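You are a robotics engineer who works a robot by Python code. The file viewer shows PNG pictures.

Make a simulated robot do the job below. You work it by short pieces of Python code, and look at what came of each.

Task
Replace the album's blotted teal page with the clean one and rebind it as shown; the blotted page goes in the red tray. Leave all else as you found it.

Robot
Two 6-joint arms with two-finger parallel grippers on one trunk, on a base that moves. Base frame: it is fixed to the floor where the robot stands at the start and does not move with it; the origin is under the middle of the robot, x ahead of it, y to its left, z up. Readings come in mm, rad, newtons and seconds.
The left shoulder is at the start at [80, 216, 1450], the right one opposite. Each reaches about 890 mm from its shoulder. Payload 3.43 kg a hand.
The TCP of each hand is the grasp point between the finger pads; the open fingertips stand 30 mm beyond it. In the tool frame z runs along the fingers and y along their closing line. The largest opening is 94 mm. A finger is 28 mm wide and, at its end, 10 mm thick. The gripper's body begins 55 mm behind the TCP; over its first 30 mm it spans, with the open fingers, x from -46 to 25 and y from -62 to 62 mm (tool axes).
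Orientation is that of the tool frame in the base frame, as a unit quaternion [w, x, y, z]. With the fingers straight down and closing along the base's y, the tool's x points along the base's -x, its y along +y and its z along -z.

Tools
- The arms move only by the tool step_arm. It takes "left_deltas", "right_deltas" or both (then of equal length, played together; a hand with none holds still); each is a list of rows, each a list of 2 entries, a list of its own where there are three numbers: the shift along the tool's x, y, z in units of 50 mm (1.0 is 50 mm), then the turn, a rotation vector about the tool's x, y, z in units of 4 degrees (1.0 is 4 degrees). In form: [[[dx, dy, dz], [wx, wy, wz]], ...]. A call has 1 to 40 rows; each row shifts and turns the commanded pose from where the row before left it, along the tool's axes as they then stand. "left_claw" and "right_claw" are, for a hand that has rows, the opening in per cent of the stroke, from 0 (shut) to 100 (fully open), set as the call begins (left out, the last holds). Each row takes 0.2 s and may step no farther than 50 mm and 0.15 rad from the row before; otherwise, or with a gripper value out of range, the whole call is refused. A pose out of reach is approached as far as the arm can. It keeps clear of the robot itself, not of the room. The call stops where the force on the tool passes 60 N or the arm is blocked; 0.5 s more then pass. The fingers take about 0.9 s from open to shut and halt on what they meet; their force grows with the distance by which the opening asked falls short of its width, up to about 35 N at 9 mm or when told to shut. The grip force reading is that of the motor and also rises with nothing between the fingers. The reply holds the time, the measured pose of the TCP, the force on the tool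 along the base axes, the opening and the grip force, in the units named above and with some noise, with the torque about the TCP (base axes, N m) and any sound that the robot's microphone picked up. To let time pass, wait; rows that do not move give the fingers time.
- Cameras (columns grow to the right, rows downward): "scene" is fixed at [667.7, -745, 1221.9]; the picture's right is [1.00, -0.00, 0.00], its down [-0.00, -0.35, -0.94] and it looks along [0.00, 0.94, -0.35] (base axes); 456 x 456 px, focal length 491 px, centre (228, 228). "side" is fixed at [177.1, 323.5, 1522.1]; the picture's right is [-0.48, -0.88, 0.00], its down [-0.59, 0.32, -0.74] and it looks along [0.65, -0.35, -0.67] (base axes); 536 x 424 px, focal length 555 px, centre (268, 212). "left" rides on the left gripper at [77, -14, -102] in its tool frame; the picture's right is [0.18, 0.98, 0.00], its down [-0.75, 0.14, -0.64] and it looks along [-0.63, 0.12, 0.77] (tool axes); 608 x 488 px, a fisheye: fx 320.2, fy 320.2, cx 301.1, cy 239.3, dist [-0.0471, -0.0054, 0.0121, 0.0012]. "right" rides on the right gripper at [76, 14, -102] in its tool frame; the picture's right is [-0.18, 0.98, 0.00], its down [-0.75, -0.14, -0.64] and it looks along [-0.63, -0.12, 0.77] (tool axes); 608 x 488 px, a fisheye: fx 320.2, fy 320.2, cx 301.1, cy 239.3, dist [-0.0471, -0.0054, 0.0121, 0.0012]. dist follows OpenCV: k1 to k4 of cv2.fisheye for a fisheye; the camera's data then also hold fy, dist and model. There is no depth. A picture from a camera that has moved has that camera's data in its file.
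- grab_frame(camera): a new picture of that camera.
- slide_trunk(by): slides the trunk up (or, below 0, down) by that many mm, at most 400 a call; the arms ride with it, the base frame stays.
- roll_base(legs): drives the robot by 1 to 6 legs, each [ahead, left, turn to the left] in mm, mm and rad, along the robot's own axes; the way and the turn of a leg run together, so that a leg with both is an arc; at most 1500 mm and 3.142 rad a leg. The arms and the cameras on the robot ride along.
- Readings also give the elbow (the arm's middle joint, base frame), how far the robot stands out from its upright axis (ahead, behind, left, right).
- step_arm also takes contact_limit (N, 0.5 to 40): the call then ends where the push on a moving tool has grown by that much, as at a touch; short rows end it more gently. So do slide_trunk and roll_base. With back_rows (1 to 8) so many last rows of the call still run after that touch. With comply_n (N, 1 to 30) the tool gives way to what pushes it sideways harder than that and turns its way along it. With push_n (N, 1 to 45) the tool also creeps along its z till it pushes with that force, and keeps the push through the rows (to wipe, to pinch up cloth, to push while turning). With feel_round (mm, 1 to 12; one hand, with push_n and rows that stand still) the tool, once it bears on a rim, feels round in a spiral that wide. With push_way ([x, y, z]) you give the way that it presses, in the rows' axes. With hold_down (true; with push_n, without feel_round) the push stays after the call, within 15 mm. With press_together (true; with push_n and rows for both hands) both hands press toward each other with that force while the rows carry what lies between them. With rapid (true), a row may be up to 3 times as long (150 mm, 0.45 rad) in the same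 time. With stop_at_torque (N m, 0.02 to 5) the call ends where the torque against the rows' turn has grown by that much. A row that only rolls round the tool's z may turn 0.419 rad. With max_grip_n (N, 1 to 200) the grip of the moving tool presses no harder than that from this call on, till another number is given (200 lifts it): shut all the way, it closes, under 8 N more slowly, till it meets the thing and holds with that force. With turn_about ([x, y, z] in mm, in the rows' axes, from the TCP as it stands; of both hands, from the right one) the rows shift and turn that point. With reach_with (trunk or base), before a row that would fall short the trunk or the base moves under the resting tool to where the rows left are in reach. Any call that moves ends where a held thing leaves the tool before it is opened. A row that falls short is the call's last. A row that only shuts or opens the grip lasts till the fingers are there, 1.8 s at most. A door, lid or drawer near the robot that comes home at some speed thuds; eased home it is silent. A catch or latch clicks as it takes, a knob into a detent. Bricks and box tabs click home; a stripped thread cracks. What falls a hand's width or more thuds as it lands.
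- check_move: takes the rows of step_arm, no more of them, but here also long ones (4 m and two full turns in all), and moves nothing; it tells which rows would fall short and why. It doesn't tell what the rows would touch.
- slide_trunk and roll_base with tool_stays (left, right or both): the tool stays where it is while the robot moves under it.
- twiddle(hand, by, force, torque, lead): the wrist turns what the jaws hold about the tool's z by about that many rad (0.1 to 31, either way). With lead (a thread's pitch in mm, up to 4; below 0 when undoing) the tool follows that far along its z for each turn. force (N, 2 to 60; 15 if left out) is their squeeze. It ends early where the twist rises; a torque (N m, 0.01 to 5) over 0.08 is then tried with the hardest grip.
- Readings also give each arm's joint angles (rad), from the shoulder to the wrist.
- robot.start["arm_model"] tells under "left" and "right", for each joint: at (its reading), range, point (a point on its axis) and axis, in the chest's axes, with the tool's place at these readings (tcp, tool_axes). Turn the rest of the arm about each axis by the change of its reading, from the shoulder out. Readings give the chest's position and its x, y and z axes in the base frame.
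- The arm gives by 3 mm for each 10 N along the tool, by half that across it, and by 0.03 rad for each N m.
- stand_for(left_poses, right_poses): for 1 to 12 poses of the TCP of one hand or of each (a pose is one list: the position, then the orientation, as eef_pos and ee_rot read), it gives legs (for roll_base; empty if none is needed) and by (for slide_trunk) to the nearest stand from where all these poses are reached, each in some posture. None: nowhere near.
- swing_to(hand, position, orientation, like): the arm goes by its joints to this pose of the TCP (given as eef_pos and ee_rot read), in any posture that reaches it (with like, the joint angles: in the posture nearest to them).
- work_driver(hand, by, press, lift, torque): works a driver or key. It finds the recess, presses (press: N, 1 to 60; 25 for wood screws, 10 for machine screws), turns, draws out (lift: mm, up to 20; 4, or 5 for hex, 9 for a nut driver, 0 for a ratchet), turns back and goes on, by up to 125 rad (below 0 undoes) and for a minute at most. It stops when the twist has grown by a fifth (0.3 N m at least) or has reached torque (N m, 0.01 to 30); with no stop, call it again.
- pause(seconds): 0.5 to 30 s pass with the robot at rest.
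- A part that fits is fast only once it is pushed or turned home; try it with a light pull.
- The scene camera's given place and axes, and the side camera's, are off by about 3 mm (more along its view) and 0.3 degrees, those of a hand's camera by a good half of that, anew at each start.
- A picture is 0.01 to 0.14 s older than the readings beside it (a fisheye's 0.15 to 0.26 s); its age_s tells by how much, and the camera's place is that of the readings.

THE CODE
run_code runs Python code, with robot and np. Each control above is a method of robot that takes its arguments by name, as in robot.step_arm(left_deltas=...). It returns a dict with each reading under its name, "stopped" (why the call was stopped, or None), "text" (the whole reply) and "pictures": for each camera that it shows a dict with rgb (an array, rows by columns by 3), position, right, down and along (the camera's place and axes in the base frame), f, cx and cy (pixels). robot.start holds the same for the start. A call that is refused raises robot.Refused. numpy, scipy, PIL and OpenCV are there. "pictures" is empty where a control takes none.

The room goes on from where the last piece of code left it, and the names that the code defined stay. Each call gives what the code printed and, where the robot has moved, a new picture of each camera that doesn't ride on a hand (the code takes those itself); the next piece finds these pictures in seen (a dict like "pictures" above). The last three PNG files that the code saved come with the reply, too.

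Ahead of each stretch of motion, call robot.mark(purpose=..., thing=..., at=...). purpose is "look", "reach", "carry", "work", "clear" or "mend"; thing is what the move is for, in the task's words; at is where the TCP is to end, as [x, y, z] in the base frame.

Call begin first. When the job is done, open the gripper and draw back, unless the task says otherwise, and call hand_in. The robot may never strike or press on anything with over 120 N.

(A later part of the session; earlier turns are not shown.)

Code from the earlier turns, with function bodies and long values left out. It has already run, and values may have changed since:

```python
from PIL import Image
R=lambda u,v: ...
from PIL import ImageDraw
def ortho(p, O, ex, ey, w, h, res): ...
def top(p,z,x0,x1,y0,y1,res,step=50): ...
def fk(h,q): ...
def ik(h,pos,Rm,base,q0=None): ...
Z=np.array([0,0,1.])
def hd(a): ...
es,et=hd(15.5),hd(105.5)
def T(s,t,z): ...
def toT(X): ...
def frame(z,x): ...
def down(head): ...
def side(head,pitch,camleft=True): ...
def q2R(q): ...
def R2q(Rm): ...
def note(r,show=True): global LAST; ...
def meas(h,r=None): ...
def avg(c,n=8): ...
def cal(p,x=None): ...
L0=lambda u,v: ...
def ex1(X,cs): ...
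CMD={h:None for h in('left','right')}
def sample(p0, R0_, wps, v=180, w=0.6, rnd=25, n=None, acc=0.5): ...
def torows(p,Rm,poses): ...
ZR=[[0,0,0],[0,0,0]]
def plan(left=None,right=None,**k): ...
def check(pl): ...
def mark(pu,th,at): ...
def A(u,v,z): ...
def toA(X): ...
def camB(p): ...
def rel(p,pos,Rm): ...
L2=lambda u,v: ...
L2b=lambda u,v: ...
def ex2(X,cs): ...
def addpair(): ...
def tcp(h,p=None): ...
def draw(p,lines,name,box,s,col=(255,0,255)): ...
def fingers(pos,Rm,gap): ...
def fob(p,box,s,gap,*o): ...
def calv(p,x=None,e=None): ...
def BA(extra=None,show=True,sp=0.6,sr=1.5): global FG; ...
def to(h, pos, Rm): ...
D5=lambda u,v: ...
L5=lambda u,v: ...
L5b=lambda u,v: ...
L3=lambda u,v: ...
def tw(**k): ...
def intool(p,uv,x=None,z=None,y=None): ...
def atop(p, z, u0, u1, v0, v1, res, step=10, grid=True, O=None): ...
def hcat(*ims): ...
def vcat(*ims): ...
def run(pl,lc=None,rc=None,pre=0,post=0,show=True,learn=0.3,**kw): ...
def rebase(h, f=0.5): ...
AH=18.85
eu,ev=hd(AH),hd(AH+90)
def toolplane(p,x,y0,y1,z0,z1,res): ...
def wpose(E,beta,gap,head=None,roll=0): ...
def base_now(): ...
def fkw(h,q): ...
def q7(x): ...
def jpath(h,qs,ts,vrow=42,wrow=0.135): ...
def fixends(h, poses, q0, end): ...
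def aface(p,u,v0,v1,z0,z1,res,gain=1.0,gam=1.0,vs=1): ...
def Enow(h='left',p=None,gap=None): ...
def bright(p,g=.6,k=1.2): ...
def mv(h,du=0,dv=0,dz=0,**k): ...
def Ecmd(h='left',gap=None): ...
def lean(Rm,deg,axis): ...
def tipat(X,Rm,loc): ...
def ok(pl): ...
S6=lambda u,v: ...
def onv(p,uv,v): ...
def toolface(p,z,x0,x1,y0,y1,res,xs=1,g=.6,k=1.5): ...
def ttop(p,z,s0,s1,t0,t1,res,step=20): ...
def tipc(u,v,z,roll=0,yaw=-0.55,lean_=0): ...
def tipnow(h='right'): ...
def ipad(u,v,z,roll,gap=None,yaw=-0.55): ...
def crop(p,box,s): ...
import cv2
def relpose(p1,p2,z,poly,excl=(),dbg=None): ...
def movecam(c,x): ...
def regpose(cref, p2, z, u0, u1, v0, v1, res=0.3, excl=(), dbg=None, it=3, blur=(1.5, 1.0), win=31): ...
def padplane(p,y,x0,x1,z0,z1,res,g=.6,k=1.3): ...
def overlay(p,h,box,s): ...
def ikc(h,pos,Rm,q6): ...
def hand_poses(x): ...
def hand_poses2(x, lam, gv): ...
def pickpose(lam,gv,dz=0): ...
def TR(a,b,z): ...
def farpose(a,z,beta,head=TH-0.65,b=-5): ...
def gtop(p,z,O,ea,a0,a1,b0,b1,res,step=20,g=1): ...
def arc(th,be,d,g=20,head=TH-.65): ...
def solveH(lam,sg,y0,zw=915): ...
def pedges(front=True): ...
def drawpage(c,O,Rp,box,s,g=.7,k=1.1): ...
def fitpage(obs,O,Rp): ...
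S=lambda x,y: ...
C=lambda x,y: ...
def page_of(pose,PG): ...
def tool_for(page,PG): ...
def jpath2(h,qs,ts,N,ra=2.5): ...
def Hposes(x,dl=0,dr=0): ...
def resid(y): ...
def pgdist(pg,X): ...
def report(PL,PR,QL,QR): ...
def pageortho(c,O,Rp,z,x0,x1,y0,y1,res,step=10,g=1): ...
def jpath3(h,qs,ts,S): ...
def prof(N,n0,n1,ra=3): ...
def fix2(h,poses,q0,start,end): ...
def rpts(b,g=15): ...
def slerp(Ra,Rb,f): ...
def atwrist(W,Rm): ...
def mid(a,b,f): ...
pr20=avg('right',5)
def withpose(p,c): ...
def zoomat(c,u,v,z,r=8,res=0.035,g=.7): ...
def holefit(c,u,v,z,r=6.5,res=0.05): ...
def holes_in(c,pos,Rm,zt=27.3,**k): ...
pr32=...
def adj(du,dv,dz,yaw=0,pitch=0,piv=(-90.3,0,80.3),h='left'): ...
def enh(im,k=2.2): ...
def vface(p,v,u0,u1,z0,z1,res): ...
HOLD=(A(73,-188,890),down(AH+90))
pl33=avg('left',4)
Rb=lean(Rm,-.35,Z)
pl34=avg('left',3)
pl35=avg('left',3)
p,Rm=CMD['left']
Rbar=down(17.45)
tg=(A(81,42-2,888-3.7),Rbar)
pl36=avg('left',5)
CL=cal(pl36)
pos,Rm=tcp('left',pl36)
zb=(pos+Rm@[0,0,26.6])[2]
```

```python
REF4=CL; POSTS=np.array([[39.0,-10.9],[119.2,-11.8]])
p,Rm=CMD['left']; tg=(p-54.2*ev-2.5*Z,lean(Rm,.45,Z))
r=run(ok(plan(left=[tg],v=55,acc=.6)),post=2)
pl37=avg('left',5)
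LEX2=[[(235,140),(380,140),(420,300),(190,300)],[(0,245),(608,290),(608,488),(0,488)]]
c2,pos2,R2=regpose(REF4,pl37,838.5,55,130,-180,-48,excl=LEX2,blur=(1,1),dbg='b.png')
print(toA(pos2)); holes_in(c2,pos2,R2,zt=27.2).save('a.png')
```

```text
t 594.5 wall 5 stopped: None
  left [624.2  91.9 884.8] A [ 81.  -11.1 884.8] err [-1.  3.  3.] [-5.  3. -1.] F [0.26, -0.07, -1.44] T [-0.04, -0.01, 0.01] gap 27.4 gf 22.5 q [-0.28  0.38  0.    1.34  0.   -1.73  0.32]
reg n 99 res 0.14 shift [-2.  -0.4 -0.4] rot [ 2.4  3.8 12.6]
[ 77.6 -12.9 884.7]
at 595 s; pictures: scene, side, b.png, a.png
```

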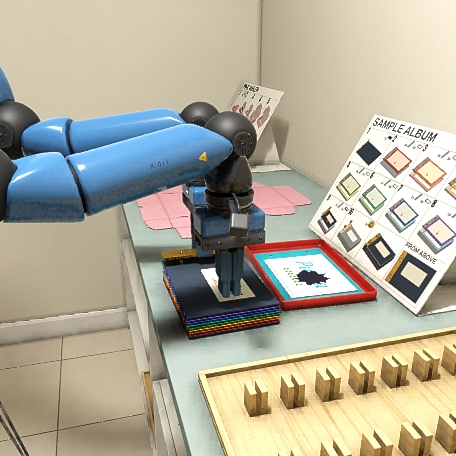

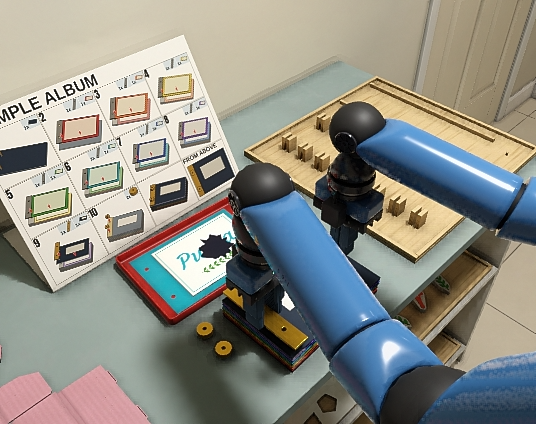

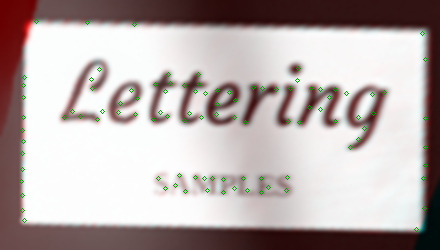

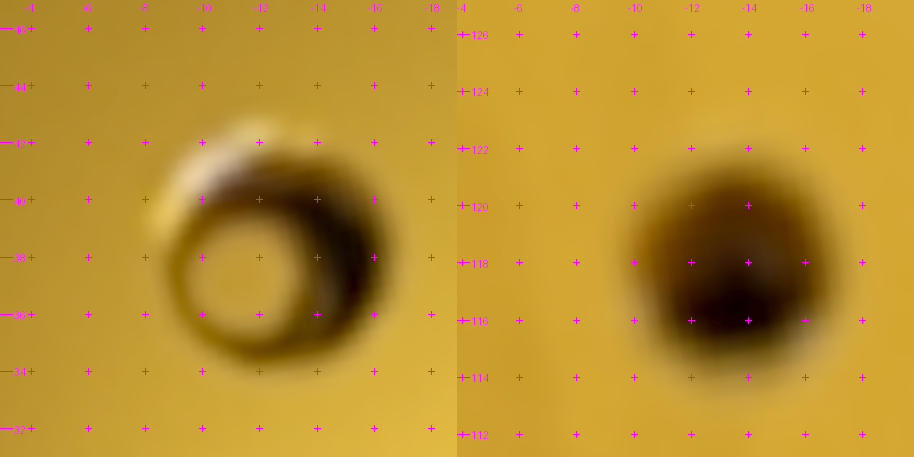

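```python
r=run(ok({'left':[mv('left',.45,.6,-.5),mv('left',.8,1.15,-1.2)]}),post=3)
pl38=avg('left',4)
c2,pos2,R2=regpose(REF4,pl38,838.5,55,130,-180,-48,excl=LEX2,blur=(1,1))
print(toA(pos2)); holes_in(c2,pos2,R2,zt=27.2).save('a.png')
```

```text
t 595.6 wall 2 stopped: None
  left [623.8  93.6 883.3] A [ 81.2  -9.3 883.3] err [-1.8  3.3  2.7] [-5.  3. -1.] F [0.2, 0.2, -1.36] T [0.0, 0.02, -0.02] gap 27.4 gf 22.5 q [-0.27  0.39  0.    1.33  0.   -1.72  0.31]
reg n 103 res 0.15 shift [-2.8 -1.5 -0.4] rot [3.5 5.  9.8]
[ 78.6 -11.9 884. ]
at 596 s; pictures: scene, side, a.png
```

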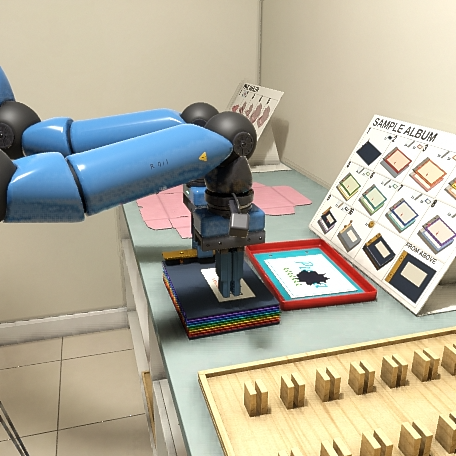

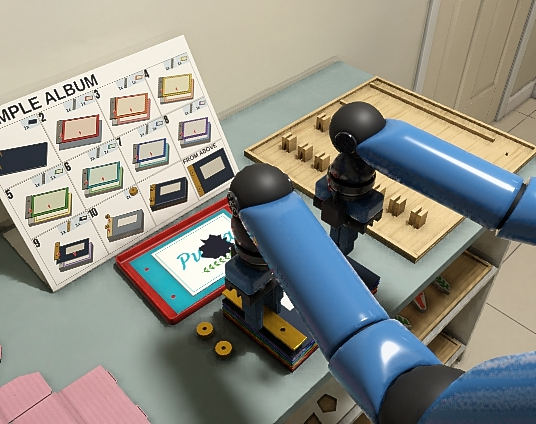

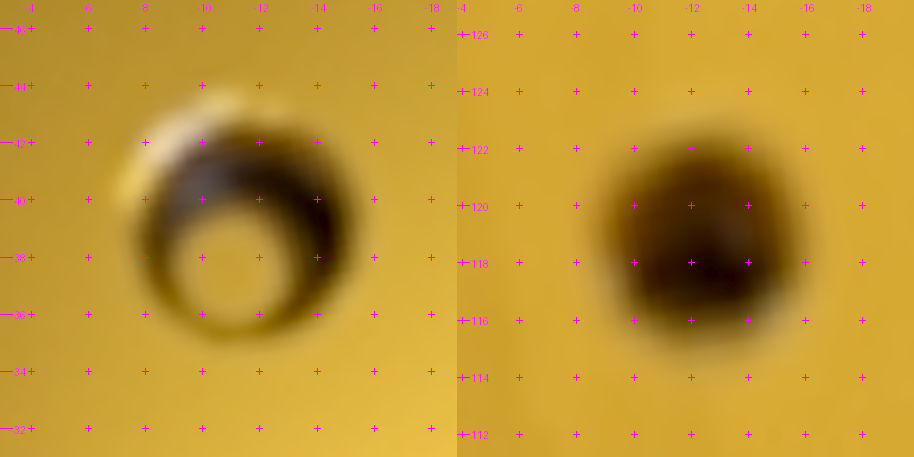

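```python
mark('work','brass bar, onto the posts',mv('left',0,.75,-15.5)[0])
pl={'left':[mv('left',0,.5,-.5)]+[mv('left',0,.75,-d) for d in(1.4,2.5,3.7,5,7,9.5,12,14,15.2,16.2,17,17.8)]}
r=run(ok(pl),contact_limit=3)
r=note(robot.pause(seconds=0.5),False); print(r['left_eef_pos'],r.get('left_mean force'))
pl39=avg('left',4)
c2,pos2,R2=regpose(REF4,pl39,838.5,55,130,-180,-48,excl=LEX2,blur=(1,1))
print(toA(pos2)); holes_in(c2,pos2,R2,zt=27.2).save('a.png'); crop(bright(pl39,.7,1.1),(230,10,390,290),3.5).save('b.png')
```

```text
t 597.0 wall 7 stopped: stopped in row 5 (left hand): the force on the tool changed by as much as was asked; the commanded pose now lies on the row's line, as far along as the tool got
  left [624.7  92.8 882.8] A [ 81.8 -10.4 882.8] err [-0.8  2.3  2.4] [-5.  5. -1.] F [0.1, -0.7, -2.7] T [-0.01, 0.02, 0.02] gap 27.4 gf 22.2 q [-0.27  0.39  0.    1.33  0.   -1.72  0.31]
[624.8, 92.8, 883.1] [-0.91, 0.06, -1.33]
reg n 103 res 0.13 shift [-2.5 -1.4  0.2] rot [ 4.8  3.7 11.1]
[ 78.9 -11.7 883.2]
at 598 s; pictures: scene, side, a.png, b.png
```

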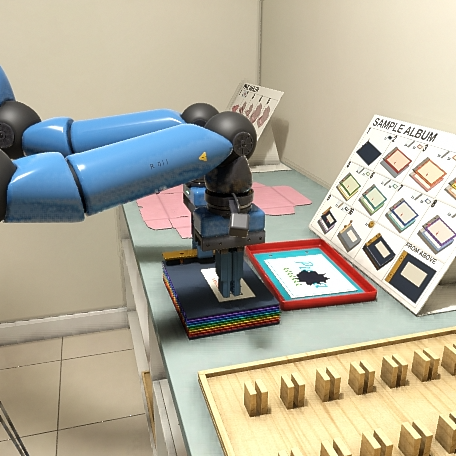

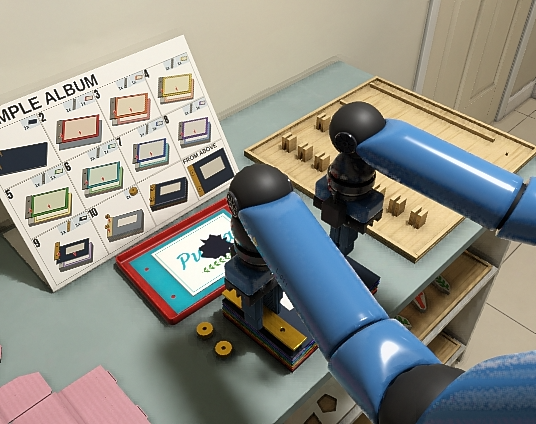

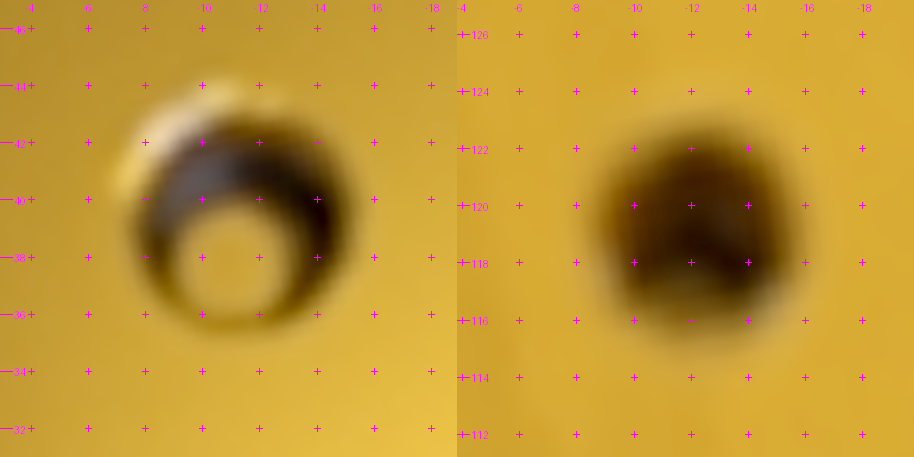

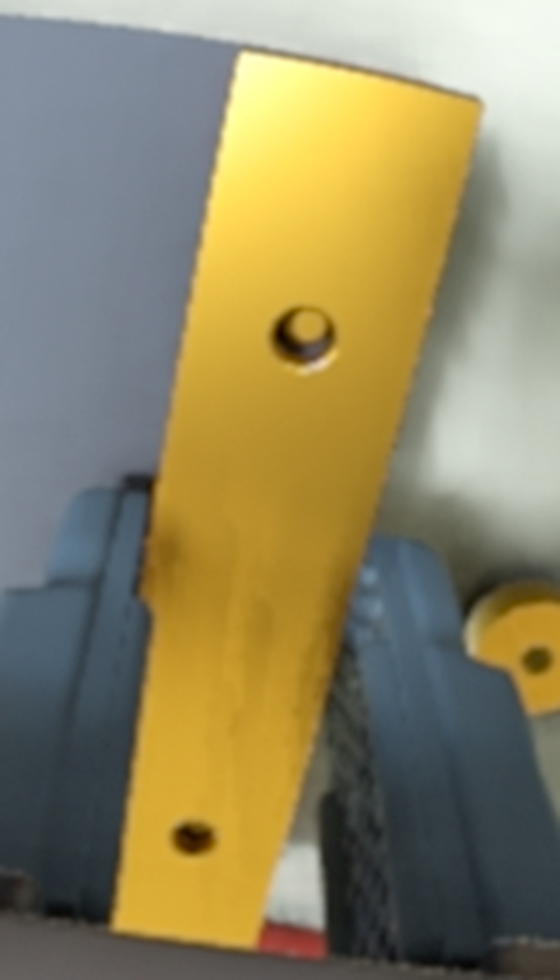

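```python
r=run(ok({'left':[mv('left',-.1,.5,0),mv('left',-.2,.9,-.3)]}),post=3)
pl40=avg('left',4)
c2,pos2,R2=regpose(REF4,pl40,838.5,55,130,-180,-48,excl=LEX2,blur=(1,1))
print(toA(pos2)); holes_in(c2,pos2,R2,zt=27.2).save('a.png')
```

```text
t 598.6 wall 8 stopped: None
  left [624.   93.3 881.3] A [ 81.3  -9.7 881.3] err [-1.   2.   1.2] [-5.  5. -1.] F [-1.57, -1.39, -1.13] T [-0.07, 0.04, -0.01] gap 27.4 gf 22.3 q [-0.27  0.39  0.    1.32  0.   -1.72  0.31]
reg n 103 res 0.12 shift [-3.  -0.7  0.3] rot [ 2.   3.5 10.7]
[ 79.  -10.7 882.1]
at 599 s; pictures: scene, side, a.png
```

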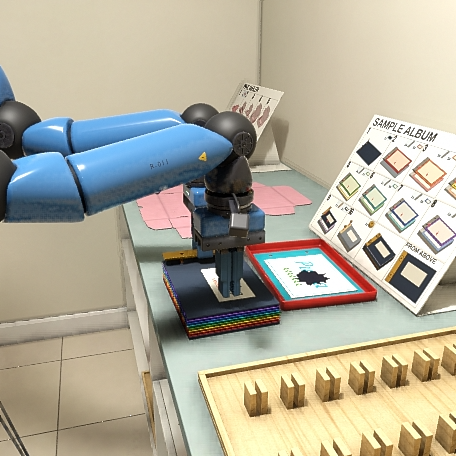

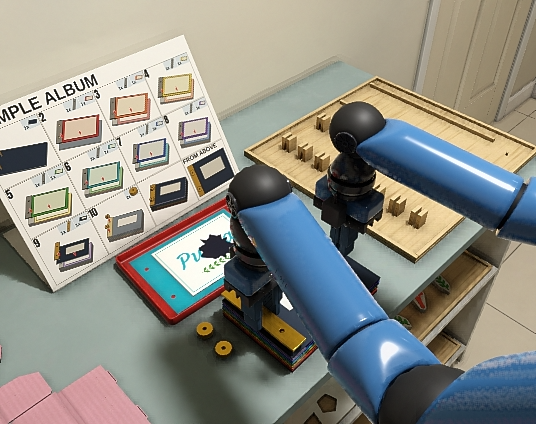

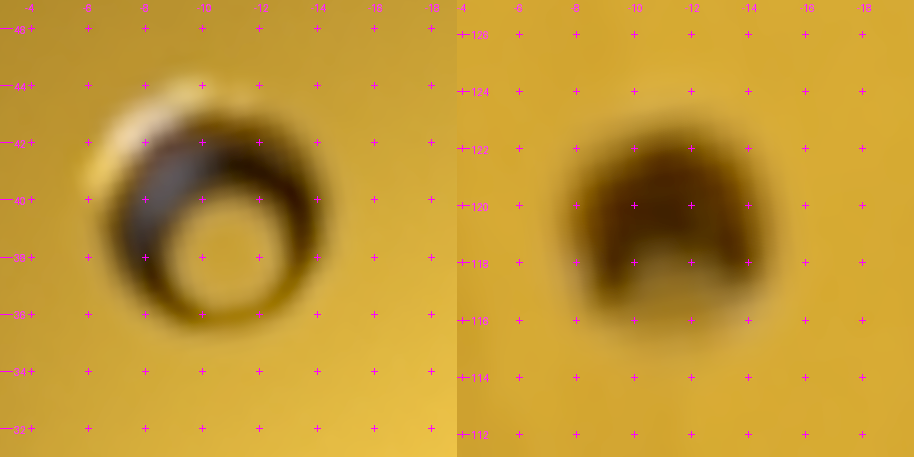

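```python
pl={'left':[mv('left',-.45,-.1,-.2)]+[mv('left',-.6,-.1,-d) for d in(1,2,3.2,4.5,6.5,9,11,12.2,13.2,14,14.8,15.5)]}
r=run(ok(pl),contact_limit=5)
r=note(robot.pause(seconds=0.5),False); print(r['left_eef_pos'],r.get('left_mean force'))
pl41=avg('left',4)
c2,pos2,R2=regpose(REF4,pl41,838.5,55,130,-180,-48,excl=LEX2,blur=(1,1))
print(toA(pos2)); holes_in(c2,pos2,R2,zt=27.2).save('a.png'); crop(bright(pl41,.7,1.1),(230,10,390,290),3.5).save('b.png')
```

```text
t 601.8 wall 27 stopped: stopped in row 13 (left hand): the force on the tool changed by as much as was asked; the commanded pose now lies on the row's line, as far along as the tool got
  left [625.4  94.6 868.6] A [ 83.   -8.9 868.6] err [0.9 3.6 0. ] [-0.  2. -1.] F [0.4, -0.5, 0.1] T [0.05, -0.08, 0.0] gap 27.4 gf 21.9 q [-0.27  0.38  0.    1.29  0.   -1.68  0.31]
[625.4, 94.6, 868.7] [-0.06, 0.46, -0.27]
reg n 103 res 0.13 shift [-3.2 -1.7  1.3] rot [ 4.1  1.1 13.9]
[ 78.3 -10.8 870.4]
at 602 s; pictures: scene, side, a.png, b.png
```

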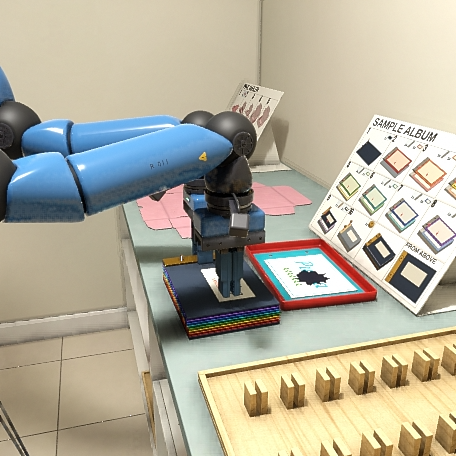

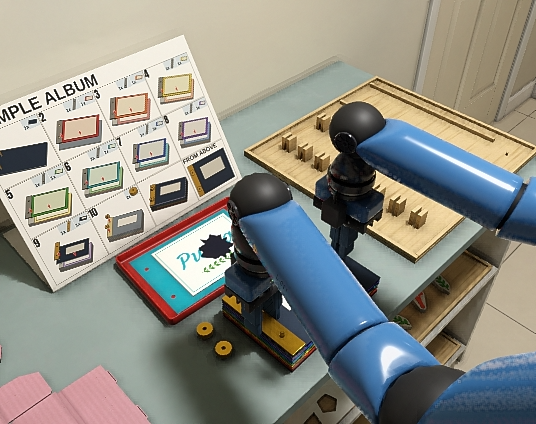

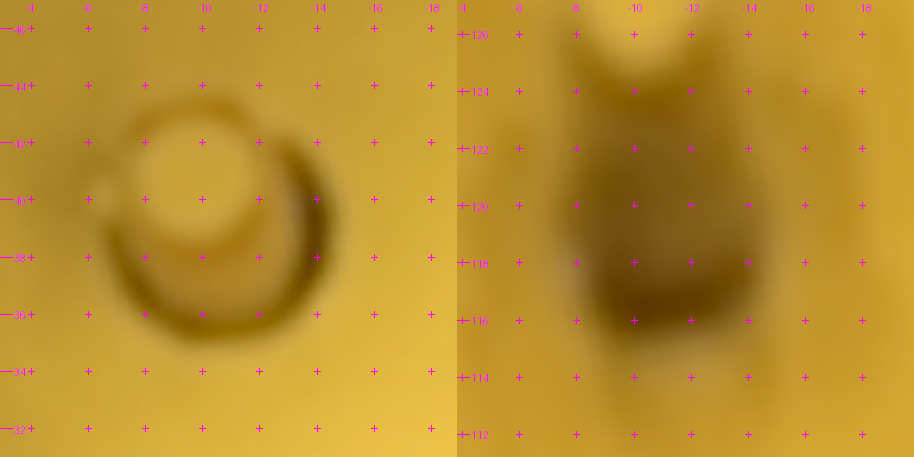

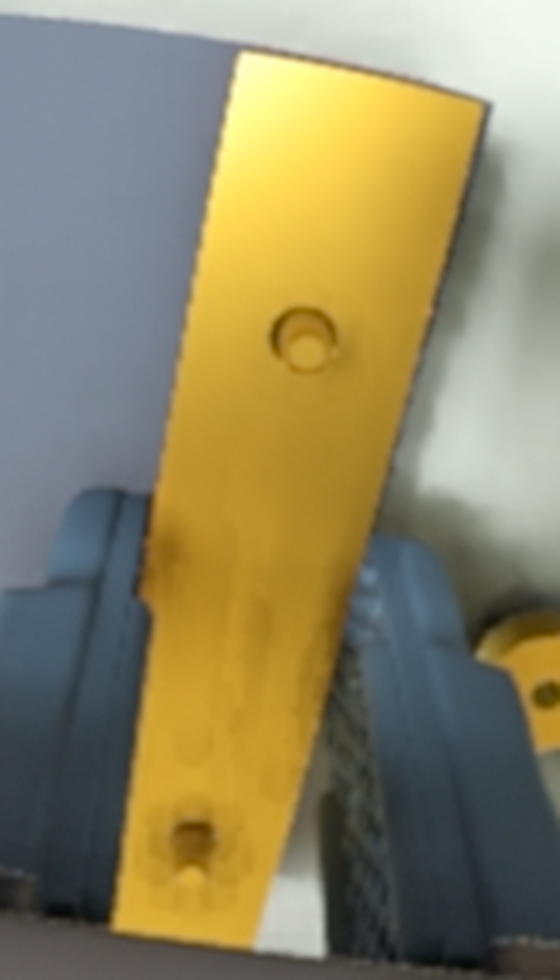

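```python
for nm_,n_ in(('A',T(134.6,126.3,0)),('B',T(180.8,124.8,0))): print(nm_,toA(n_))
p,Rm=CMD['left']; Rn=down(AH)
hov=(T(134.6+1.0,126.3-3,875),Rn)
mark('reach','first thumb nut',T(134.6,126.3,832))
pl=plan(left=[(p+17*Z,Rm),(hov[0]+8*Z-12*et,Rn),hov],v=70,rnd=10)
r=run(ok({'left':[CMD['left']]*2+[mv('left',0,0,.7)]+pl['left']}),lc=35,post=1)
pl42=avg('left',5); pos,Rm=tcp('left',pl42); print(toA(pos))
atop(cal(pl42),812.8,40,170,-10,90,0.12).save('a.png')
enh(atop(cal(pl42),841.8,0,165,-60,30,0.16),1.1).save('b.png')
```

```text
A [103.9  50.6   0. ]
B [150.   46.4   0. ]
t 605.5 wall 16 stopped: None
  left [627.5 158.8 875.9] A [105.8  51.2 875.9] err [-0.2  3.7  0.9] [-2.  2. -2.] F [-0.3, -0.5, -0.1] T [-0.02, 0.02, 0.0] gap 34.4 gf 0.0 q [-0.14  0.4   0.    1.28  0.   -1.69  0.2 ]
[104.2  51.3 875. ]
at 606 s; pictures: scene, side, a.png, b.png
```

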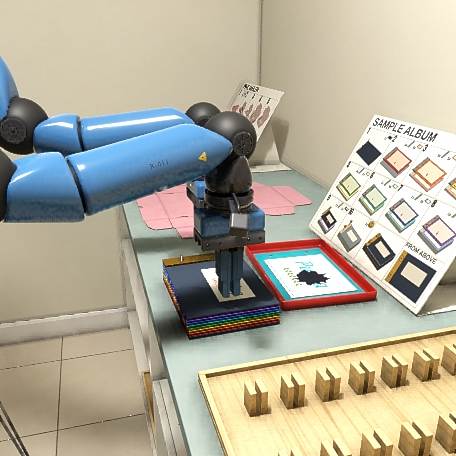

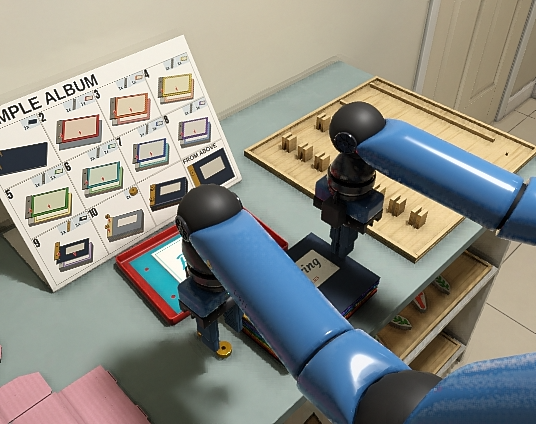

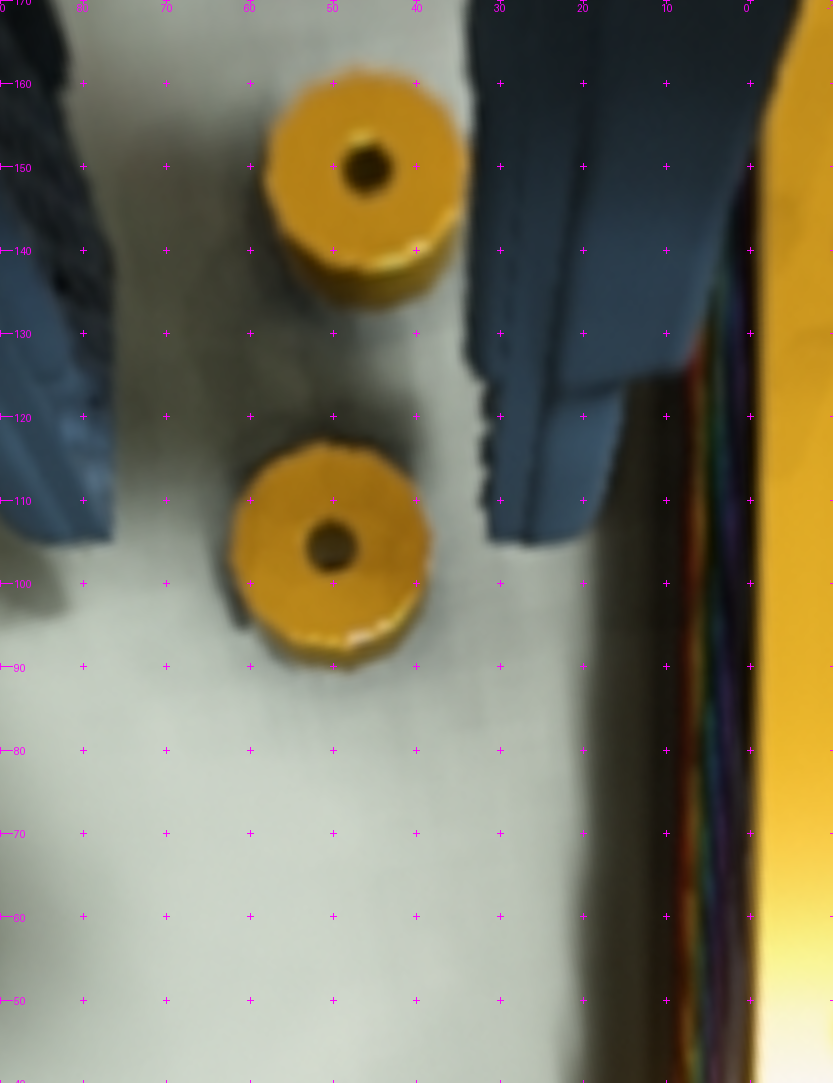

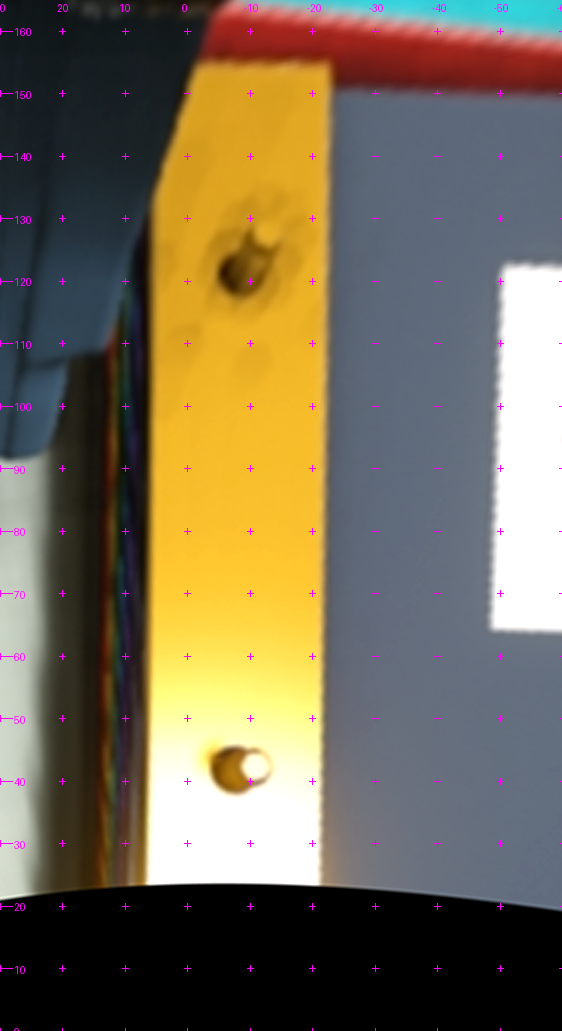

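```python
REF5=cal(pl42)
r=run(ok(plan(left=[mv('left',.3,-1.1,-42.3)],v=50,acc=.6)),post=2)
pl43=avg('left',4); pos,Rm=tcp('left',pl43); print(toA(pos))
def toolplane(p,z,r=16,res=0.04,g=.75,k=1.1):
    pos,Rm=tcp(p['cam'],p); a=ortho(cal(p),pos+Rm@np.array([-r,r,z]),-Rm[:,1],Rm[:,0],2*r,2*r,res)
    im=Image.fromarray((np.clip((a/255.)**g*k,0,1)*255).astype(np.uint8)); d=ImageDraw.Draw(im)
    for i in range(-r,r+1,2):
        d.text(((r-i)/res-4,2),str(i),fill=(255,0,255)); d.text((2,(r+i)/res-5),str(i),fill=(255,0,255))
        for j in range(-r,r+1,2):
            x=(r-i)/res;y=(r+j)/res; d.line([(x-2,y),(x+2,y)],fill=(255,0,255)); d.line([(x,y-2),(x,y+2)],fill=(255,0,255))
    d.ellipse([(r-12)/res,(r-12)/res,(r+12)/res,(r+12)/res],outline=(0,255,0)); d.ellipse([(r-3)/res,(r-3)/res,(r+3)/res,(r+3)/res],outline=(0,255,0))
    return im
toolplane(pl43,pos[2]-812.8,r=20).save('a.png')
```

```text
t 607.6 wall 3 stopped: None
  left [626.4 156.6 834.4] A [104.   49.4 834.4] err [-2.   2.5  1.7] [-2.  2. -2.] F [0.04, 0.2, 0.12] T [-0.01, -0.02, 0.01] gap 34.4 gf 0.1 q [-0.14  0.42  0.    1.13  0.   -1.55  0.2 ]
[103.3  49.2 834.9]
at 608 s; pictures: scene, side, a.png
```

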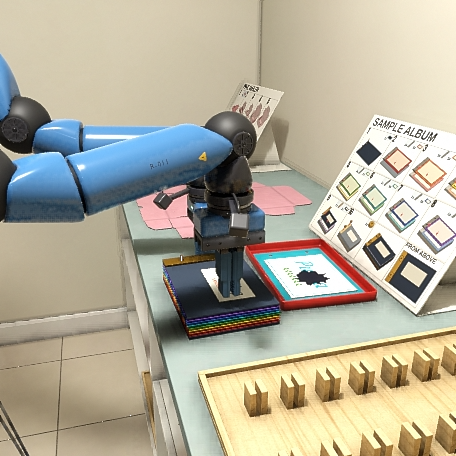

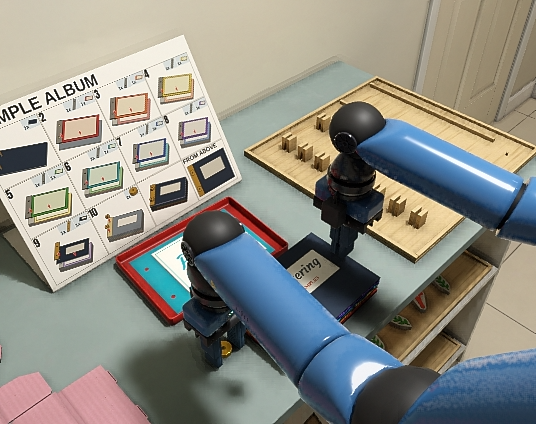

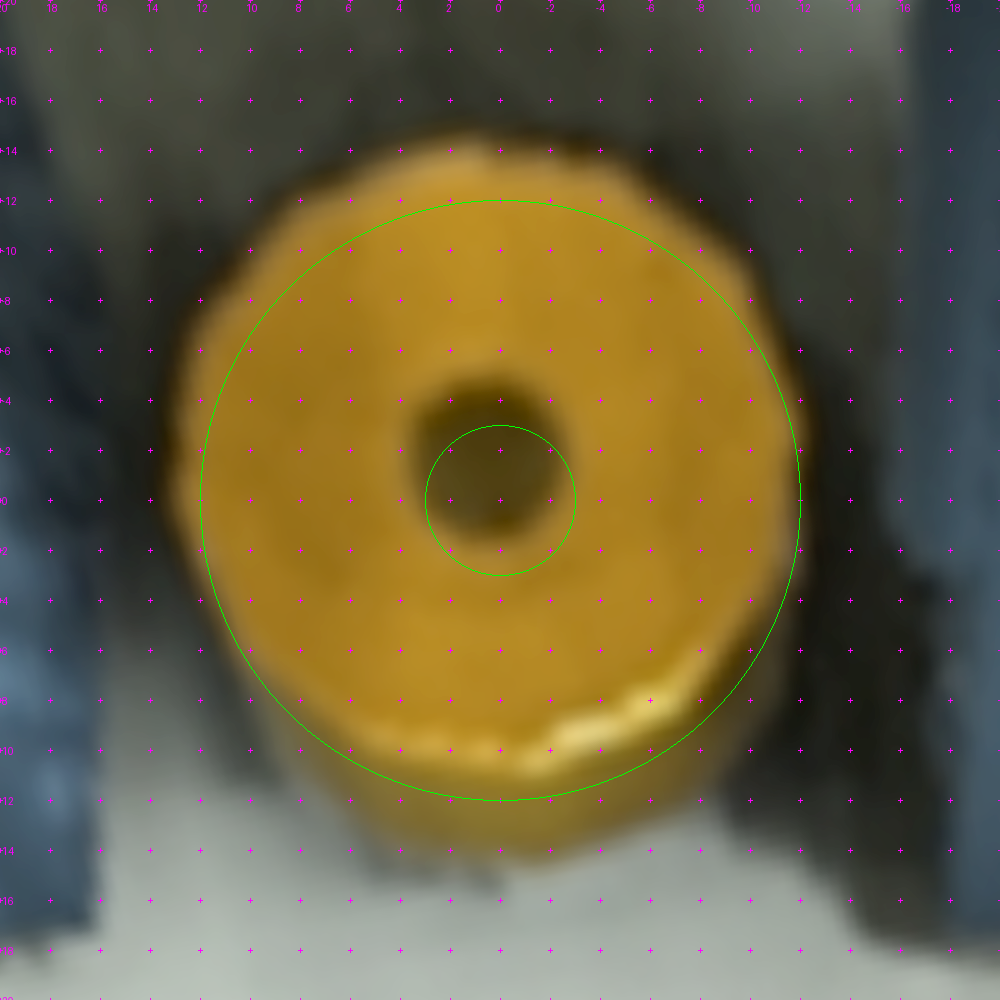

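```python
def darkc(c,X,r=6,res=0.05):
    a=ortho(c,X+r*eu+r*ev,-ev,-eu,2*r,2*r,res).astype(float); t=a[...,0]-a[...,2]*.8
    ring=np.median(np.r_[t[0],t[-1],t[:,0],t[:,-1]]); lo=np.percentile(t,8); m=cv2.GaussianBlur(t,(0,0),2)<(ring+lo)/2
    n,lab,st,cen=cv2.connectedComponentsWithStats(m.astype(np.uint8)); k=1+np.argmax(st[1:,4]); x,y=cen[k]
    return X+(r-y*res)*eu+(r-x*res)*ev,2*np.sqrt(st[k,4]/np.pi)*res
for nm_,c_ in(('pl33',cal(pl33)),('pr32',cal(pr32)),('pr20',cal(pr20))):
    bh,d0=darkc(c_,T(144.7,199.8,803.3),r=7); out=[]
    for z in(810,812.8,815):
        a,d=darkc(c_,A(104.3,50.2,z),r=7); b,d2=darkc(c_,A(150,46,z),r=7); out.append((z,(toA(a)-toA(bh))[:2].round(2).tolist(),(toA(b)-toA(bh))[:2].round(2).tolist()))
    print(nm_,toA(c_['position']),toA(bh),out)
for nm_,c_ in(('pl42',cal(pl42)),('pl43',cal(pl43))):
    a,d=darkc(c_,A(104.3,50.2,812.8),r=7); b,d2=darkc(c_,A(150,46,812.8),r=7); print(nm_,toA(a),toA(b),np.linalg.norm(a-b),d,d2)
```

```text
pl33 [ 84.9 115.8 990.6] [118.3 123.4 803.3] [(810, [-13.9, -73.9], [32.8, -78.1]), (812.8, [-14.2, -72.8], [31.8, -77.0]), (815, [-14.5, -72.0], [31.0, -76.1])]
pr32 [  16.1    2.6 1042.6] [119.6 123.2 803.3] [(810, [-13.5, -72.6], [34.4, -78.4]), (812.8, [-14.5, -73.2], [34.0, -79.1]), (815, [-15.4, -73.6], [33.6, -79.6])]
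pr20 [  15.2    3.7 1036.7] [118.3 121.6 803.3] [(810, [-13.0, -72.6], [35.0, -78.2]), (812.8, [-14.1, -73.2], [34.3, -78.3]), (815, [-15.0, -73.6], [33.8, -78.5])]
pl42 [104.4  50.2 812.8] [149.7  45.9 812.8] 45.46154598389385 6.4092036020100185 6.337534334318885
pl43 [104.7  49.7 812.8] [150.6  45.3 812.8] 46.089579952478104 6.499943937694735 6.326726498562403
at 608 s; pictures: none, as the robot has not moved
```

```python
r=run(ok({'left':[mv('left',.9,.2,-.7),mv('left',1.6,.35,-1.4)]}),post=2)
pl44=avg('left',3); pos,Rm=tcp('left',pl44)
def nutin(p,other=None):
    c_=cal(p); pos,Rm=tcp('left',p); a,d=darkc(c_,pos+Rm@[0,0,pos[2]-812.3],r=7); l=Rm.T@(a-pos)
    s=''
    if other is not None:
        b,_=darkc(c_,other,r=7); s=np.linalg.norm(a-b)
    print('nut in tool',l.round(2),'d',round(d,2),'spacing',s); return l
l=nutin(pl44,A(150.3,45.6,812.3))
if abs(l[0])<.7:
    r=run({'left':[CMD['left']]*2},lc=10,post=3,max_grip_n=20)
    pl45=avg('left',3); l=nutin(pl45,A(150.3,45.6,812.3)); toolplane(pl45,l[2],r=20).save('a.png')
```

```text
t 608.5 wall 1 stopped: None
  left [628.3 157.2 831. ] A [106.   49.4 831. ] err [-1.5  2.2 -0.3] [-2.  2. -2.] F [-0.03, -0.4, -0.07] T [-0.01, 0.01, 0.02] gap 34.4 gf 0.1 q [-0.14  0.42  0.    1.11  0.   -1.54  0.2 ]
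nut in tool [ 1.14 -0.03 19.3 ] d 6.34 spacing 45.97549727940525
at 609 s; pictures: scene, side
```

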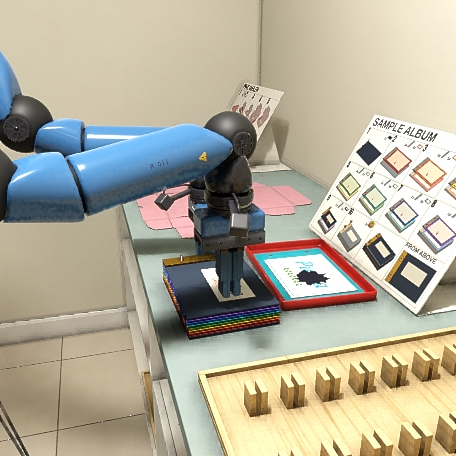

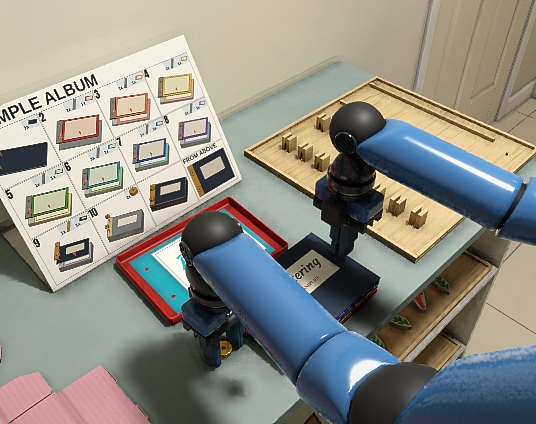

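```python
r=run({'left':[CMD['left']]*2},lc=10,post=3,max_grip_n=20)
pl45=avg('left',4); l=nutin(pl45,A(150.3,45.6,812.3)); toolplane(pl45,20.1,r=20).save('a.png')
hcat(zoomat(REF5,42,-8,851.8),zoomat(REF5,122,-9,851.8)).save('b.png')
```

```text
t 610.7 wall 4 stopped: None
  left [628.  157.5 831. ] A [105.8  49.8 831. ] err [-1.8  2.5 -0.3] [-5.  3. -2.] F [-0.17, -0.02, 0.37] T [-0.01, 0.0, -0.04] gap 22.7 gf 21.1 q [-0.14  0.43  0.    1.11  0.   -1.54  0.2 ]
nut in tool [ 0.74 -0.21 19.7 ] d 6.66 spacing 45.69906063354612
at 611 s; pictures: scene, side, a.png, b.png
```

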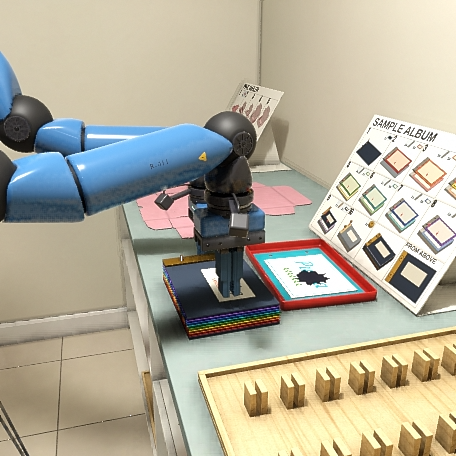

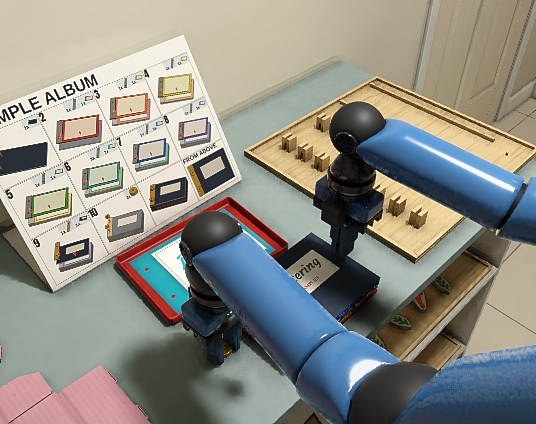

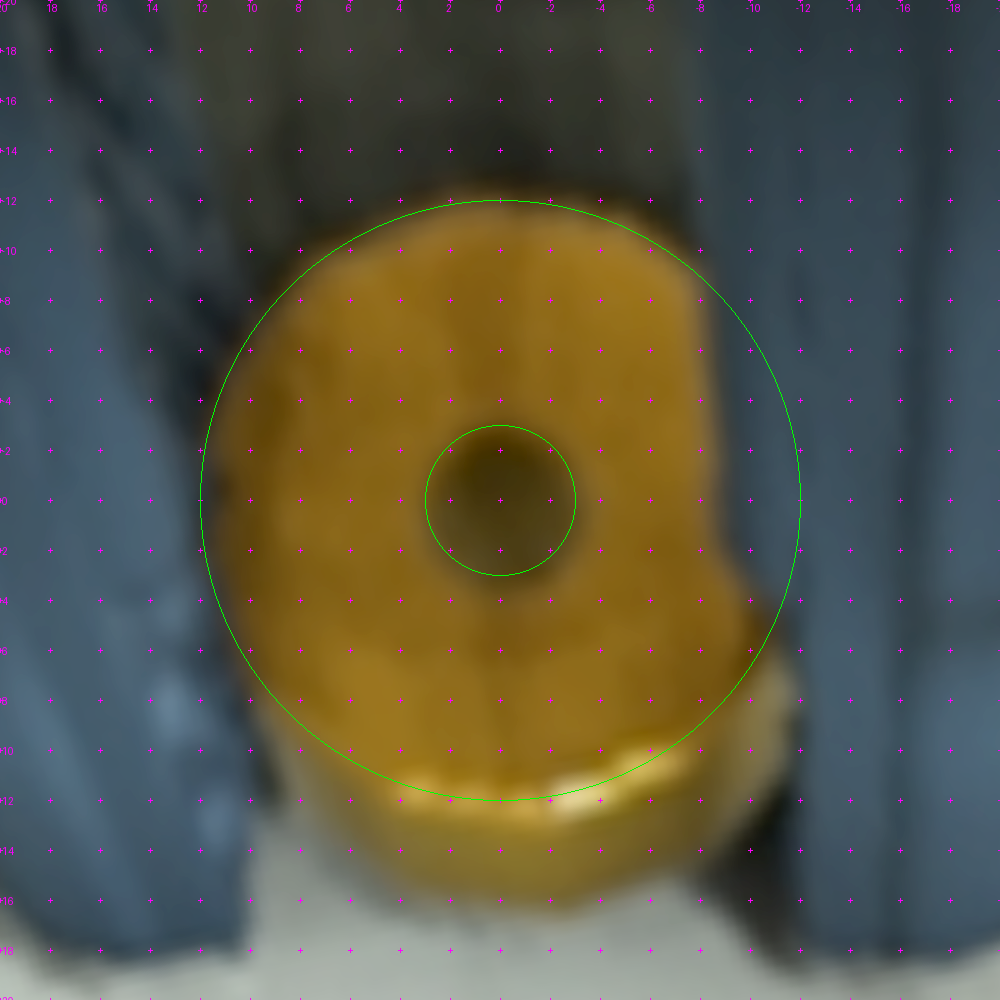

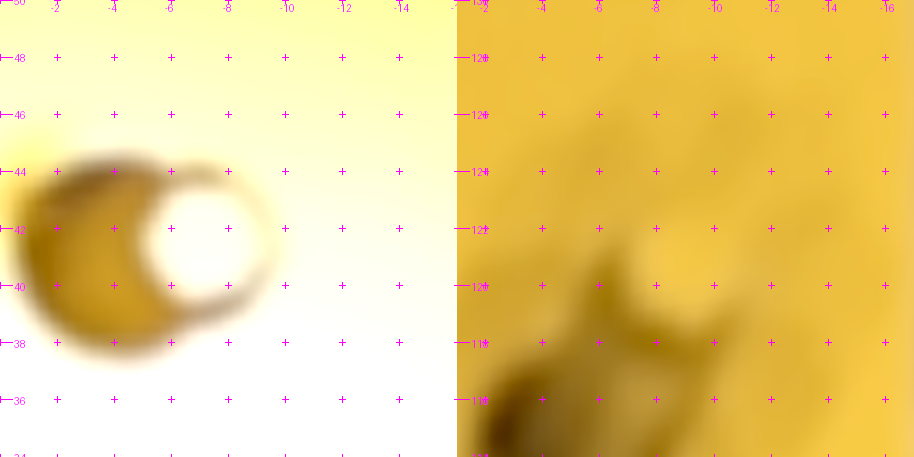

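```python
NUT=np.array([.3,-.2,32.3])
p,Rm=CMD['left']; tg=(A(41.7+1.3,-7.6-2.6,904),Rn)
mark('carry','first thumb nut, to the near post',A(41.7,-7.6,884))
hr=(A(74,-182,871),HOLD[1])
pl=plan(left=[(p+55*Z,Rm),tg],right=[hr],v=85,rnd=25)
r=run(ok(pl))
mark('work','album (hold it down)',A(74,-182,868))
r=note(robot.step_arm(right_deltas=[ZR]*4,push_n=15,hold_down=True)); print(r['text'].split('\n')[-3:])
CMD['right']=(meas('right')[0],CMD['right'][1])
pl46=avg('left',5); pos,Rm=tcp('left',pl46)
Image.fromarray(bright(pl46,.8,1.)).resize((1216,976),Image.LANCZOS).save('l.png')
c2,pos2,R2=regpose(REF4,pl46,838.5,55,130,-150,-48,excl=LEX2,blur=(1,1),dbg='b.png')
print(toA(pos),toA(pos2),toA(pos2+R2@NUT))
zoomat(c2,39,-10.7,852.3).save('a.png')
```

```text
t 613.4 wall 6 stopped: None
  left [587.3  84.1 904. ] A [ 43.6  -6.5 904. ] err [-0.6  3.6  0. ] [-5.  3. -2.] F [0.3, 0.3, 0.2] T [-0.01, 0.04, -0.02] gap 22.7 gf 20.5 q [-0.29  0.29  0.    1.54  0.   -1.84  0.35]
  right [672.  -73.6 871.9] A [  72.8 -183.2  871.9] err [-0.8 -1.5  0.9] [ 2. -4. -2.] F [-0.9, -0.4, -0.2] T [0.03, 0.0, 0.0] gap 5.4 gf 0.1 q [-0.26  0.38  0.    1.31 -0.   -1.69 -1.37]
t 614.3 stopped: None
  left [587.0, 83.4, 903.7] [-0.001, -0.163, 0.987, -0.001] F [0.1, 0.8, -0.6] T [-0.02, 0.0, 0.02] gap 22.7 gf 20.9 q [-0.293, 0.286, 0.0, 1.543, 0.003, -1.834, 0.353]
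  right [671.9, -73.1, 866.0] [-0.004, 0.814, -0.581, 0.001] F [-2.0, -1.9, 13.9] T [0.08, 0.11, 0.11] gap 5.4 gf 0.1 q [-0.258, 0.384, 0.0, 1.283, 0.002, -1.662, -1.372]
['stands out: [602.0, 397.0, 343.0, 376.0]', 'chest position: [112.6, -135.5, 1400.4]', 'chest axes: [[0.9638, 0.2667, 0.0014], [-0.2667, 0.9638, 0.0], [-0.0013, -0.0004, 1.0]]']
reg n 81 res 0.05 shift [-3.2 -1.1  0.2] rot [-8.1  4.4 11.3]
[ 42.5  -8.1 905. ] [ 39.3  -9.2 905.2] [ 38.7  -9.7 872.9]
at 614 s; pictures: scene, side, l.png, b.png, a.png
```

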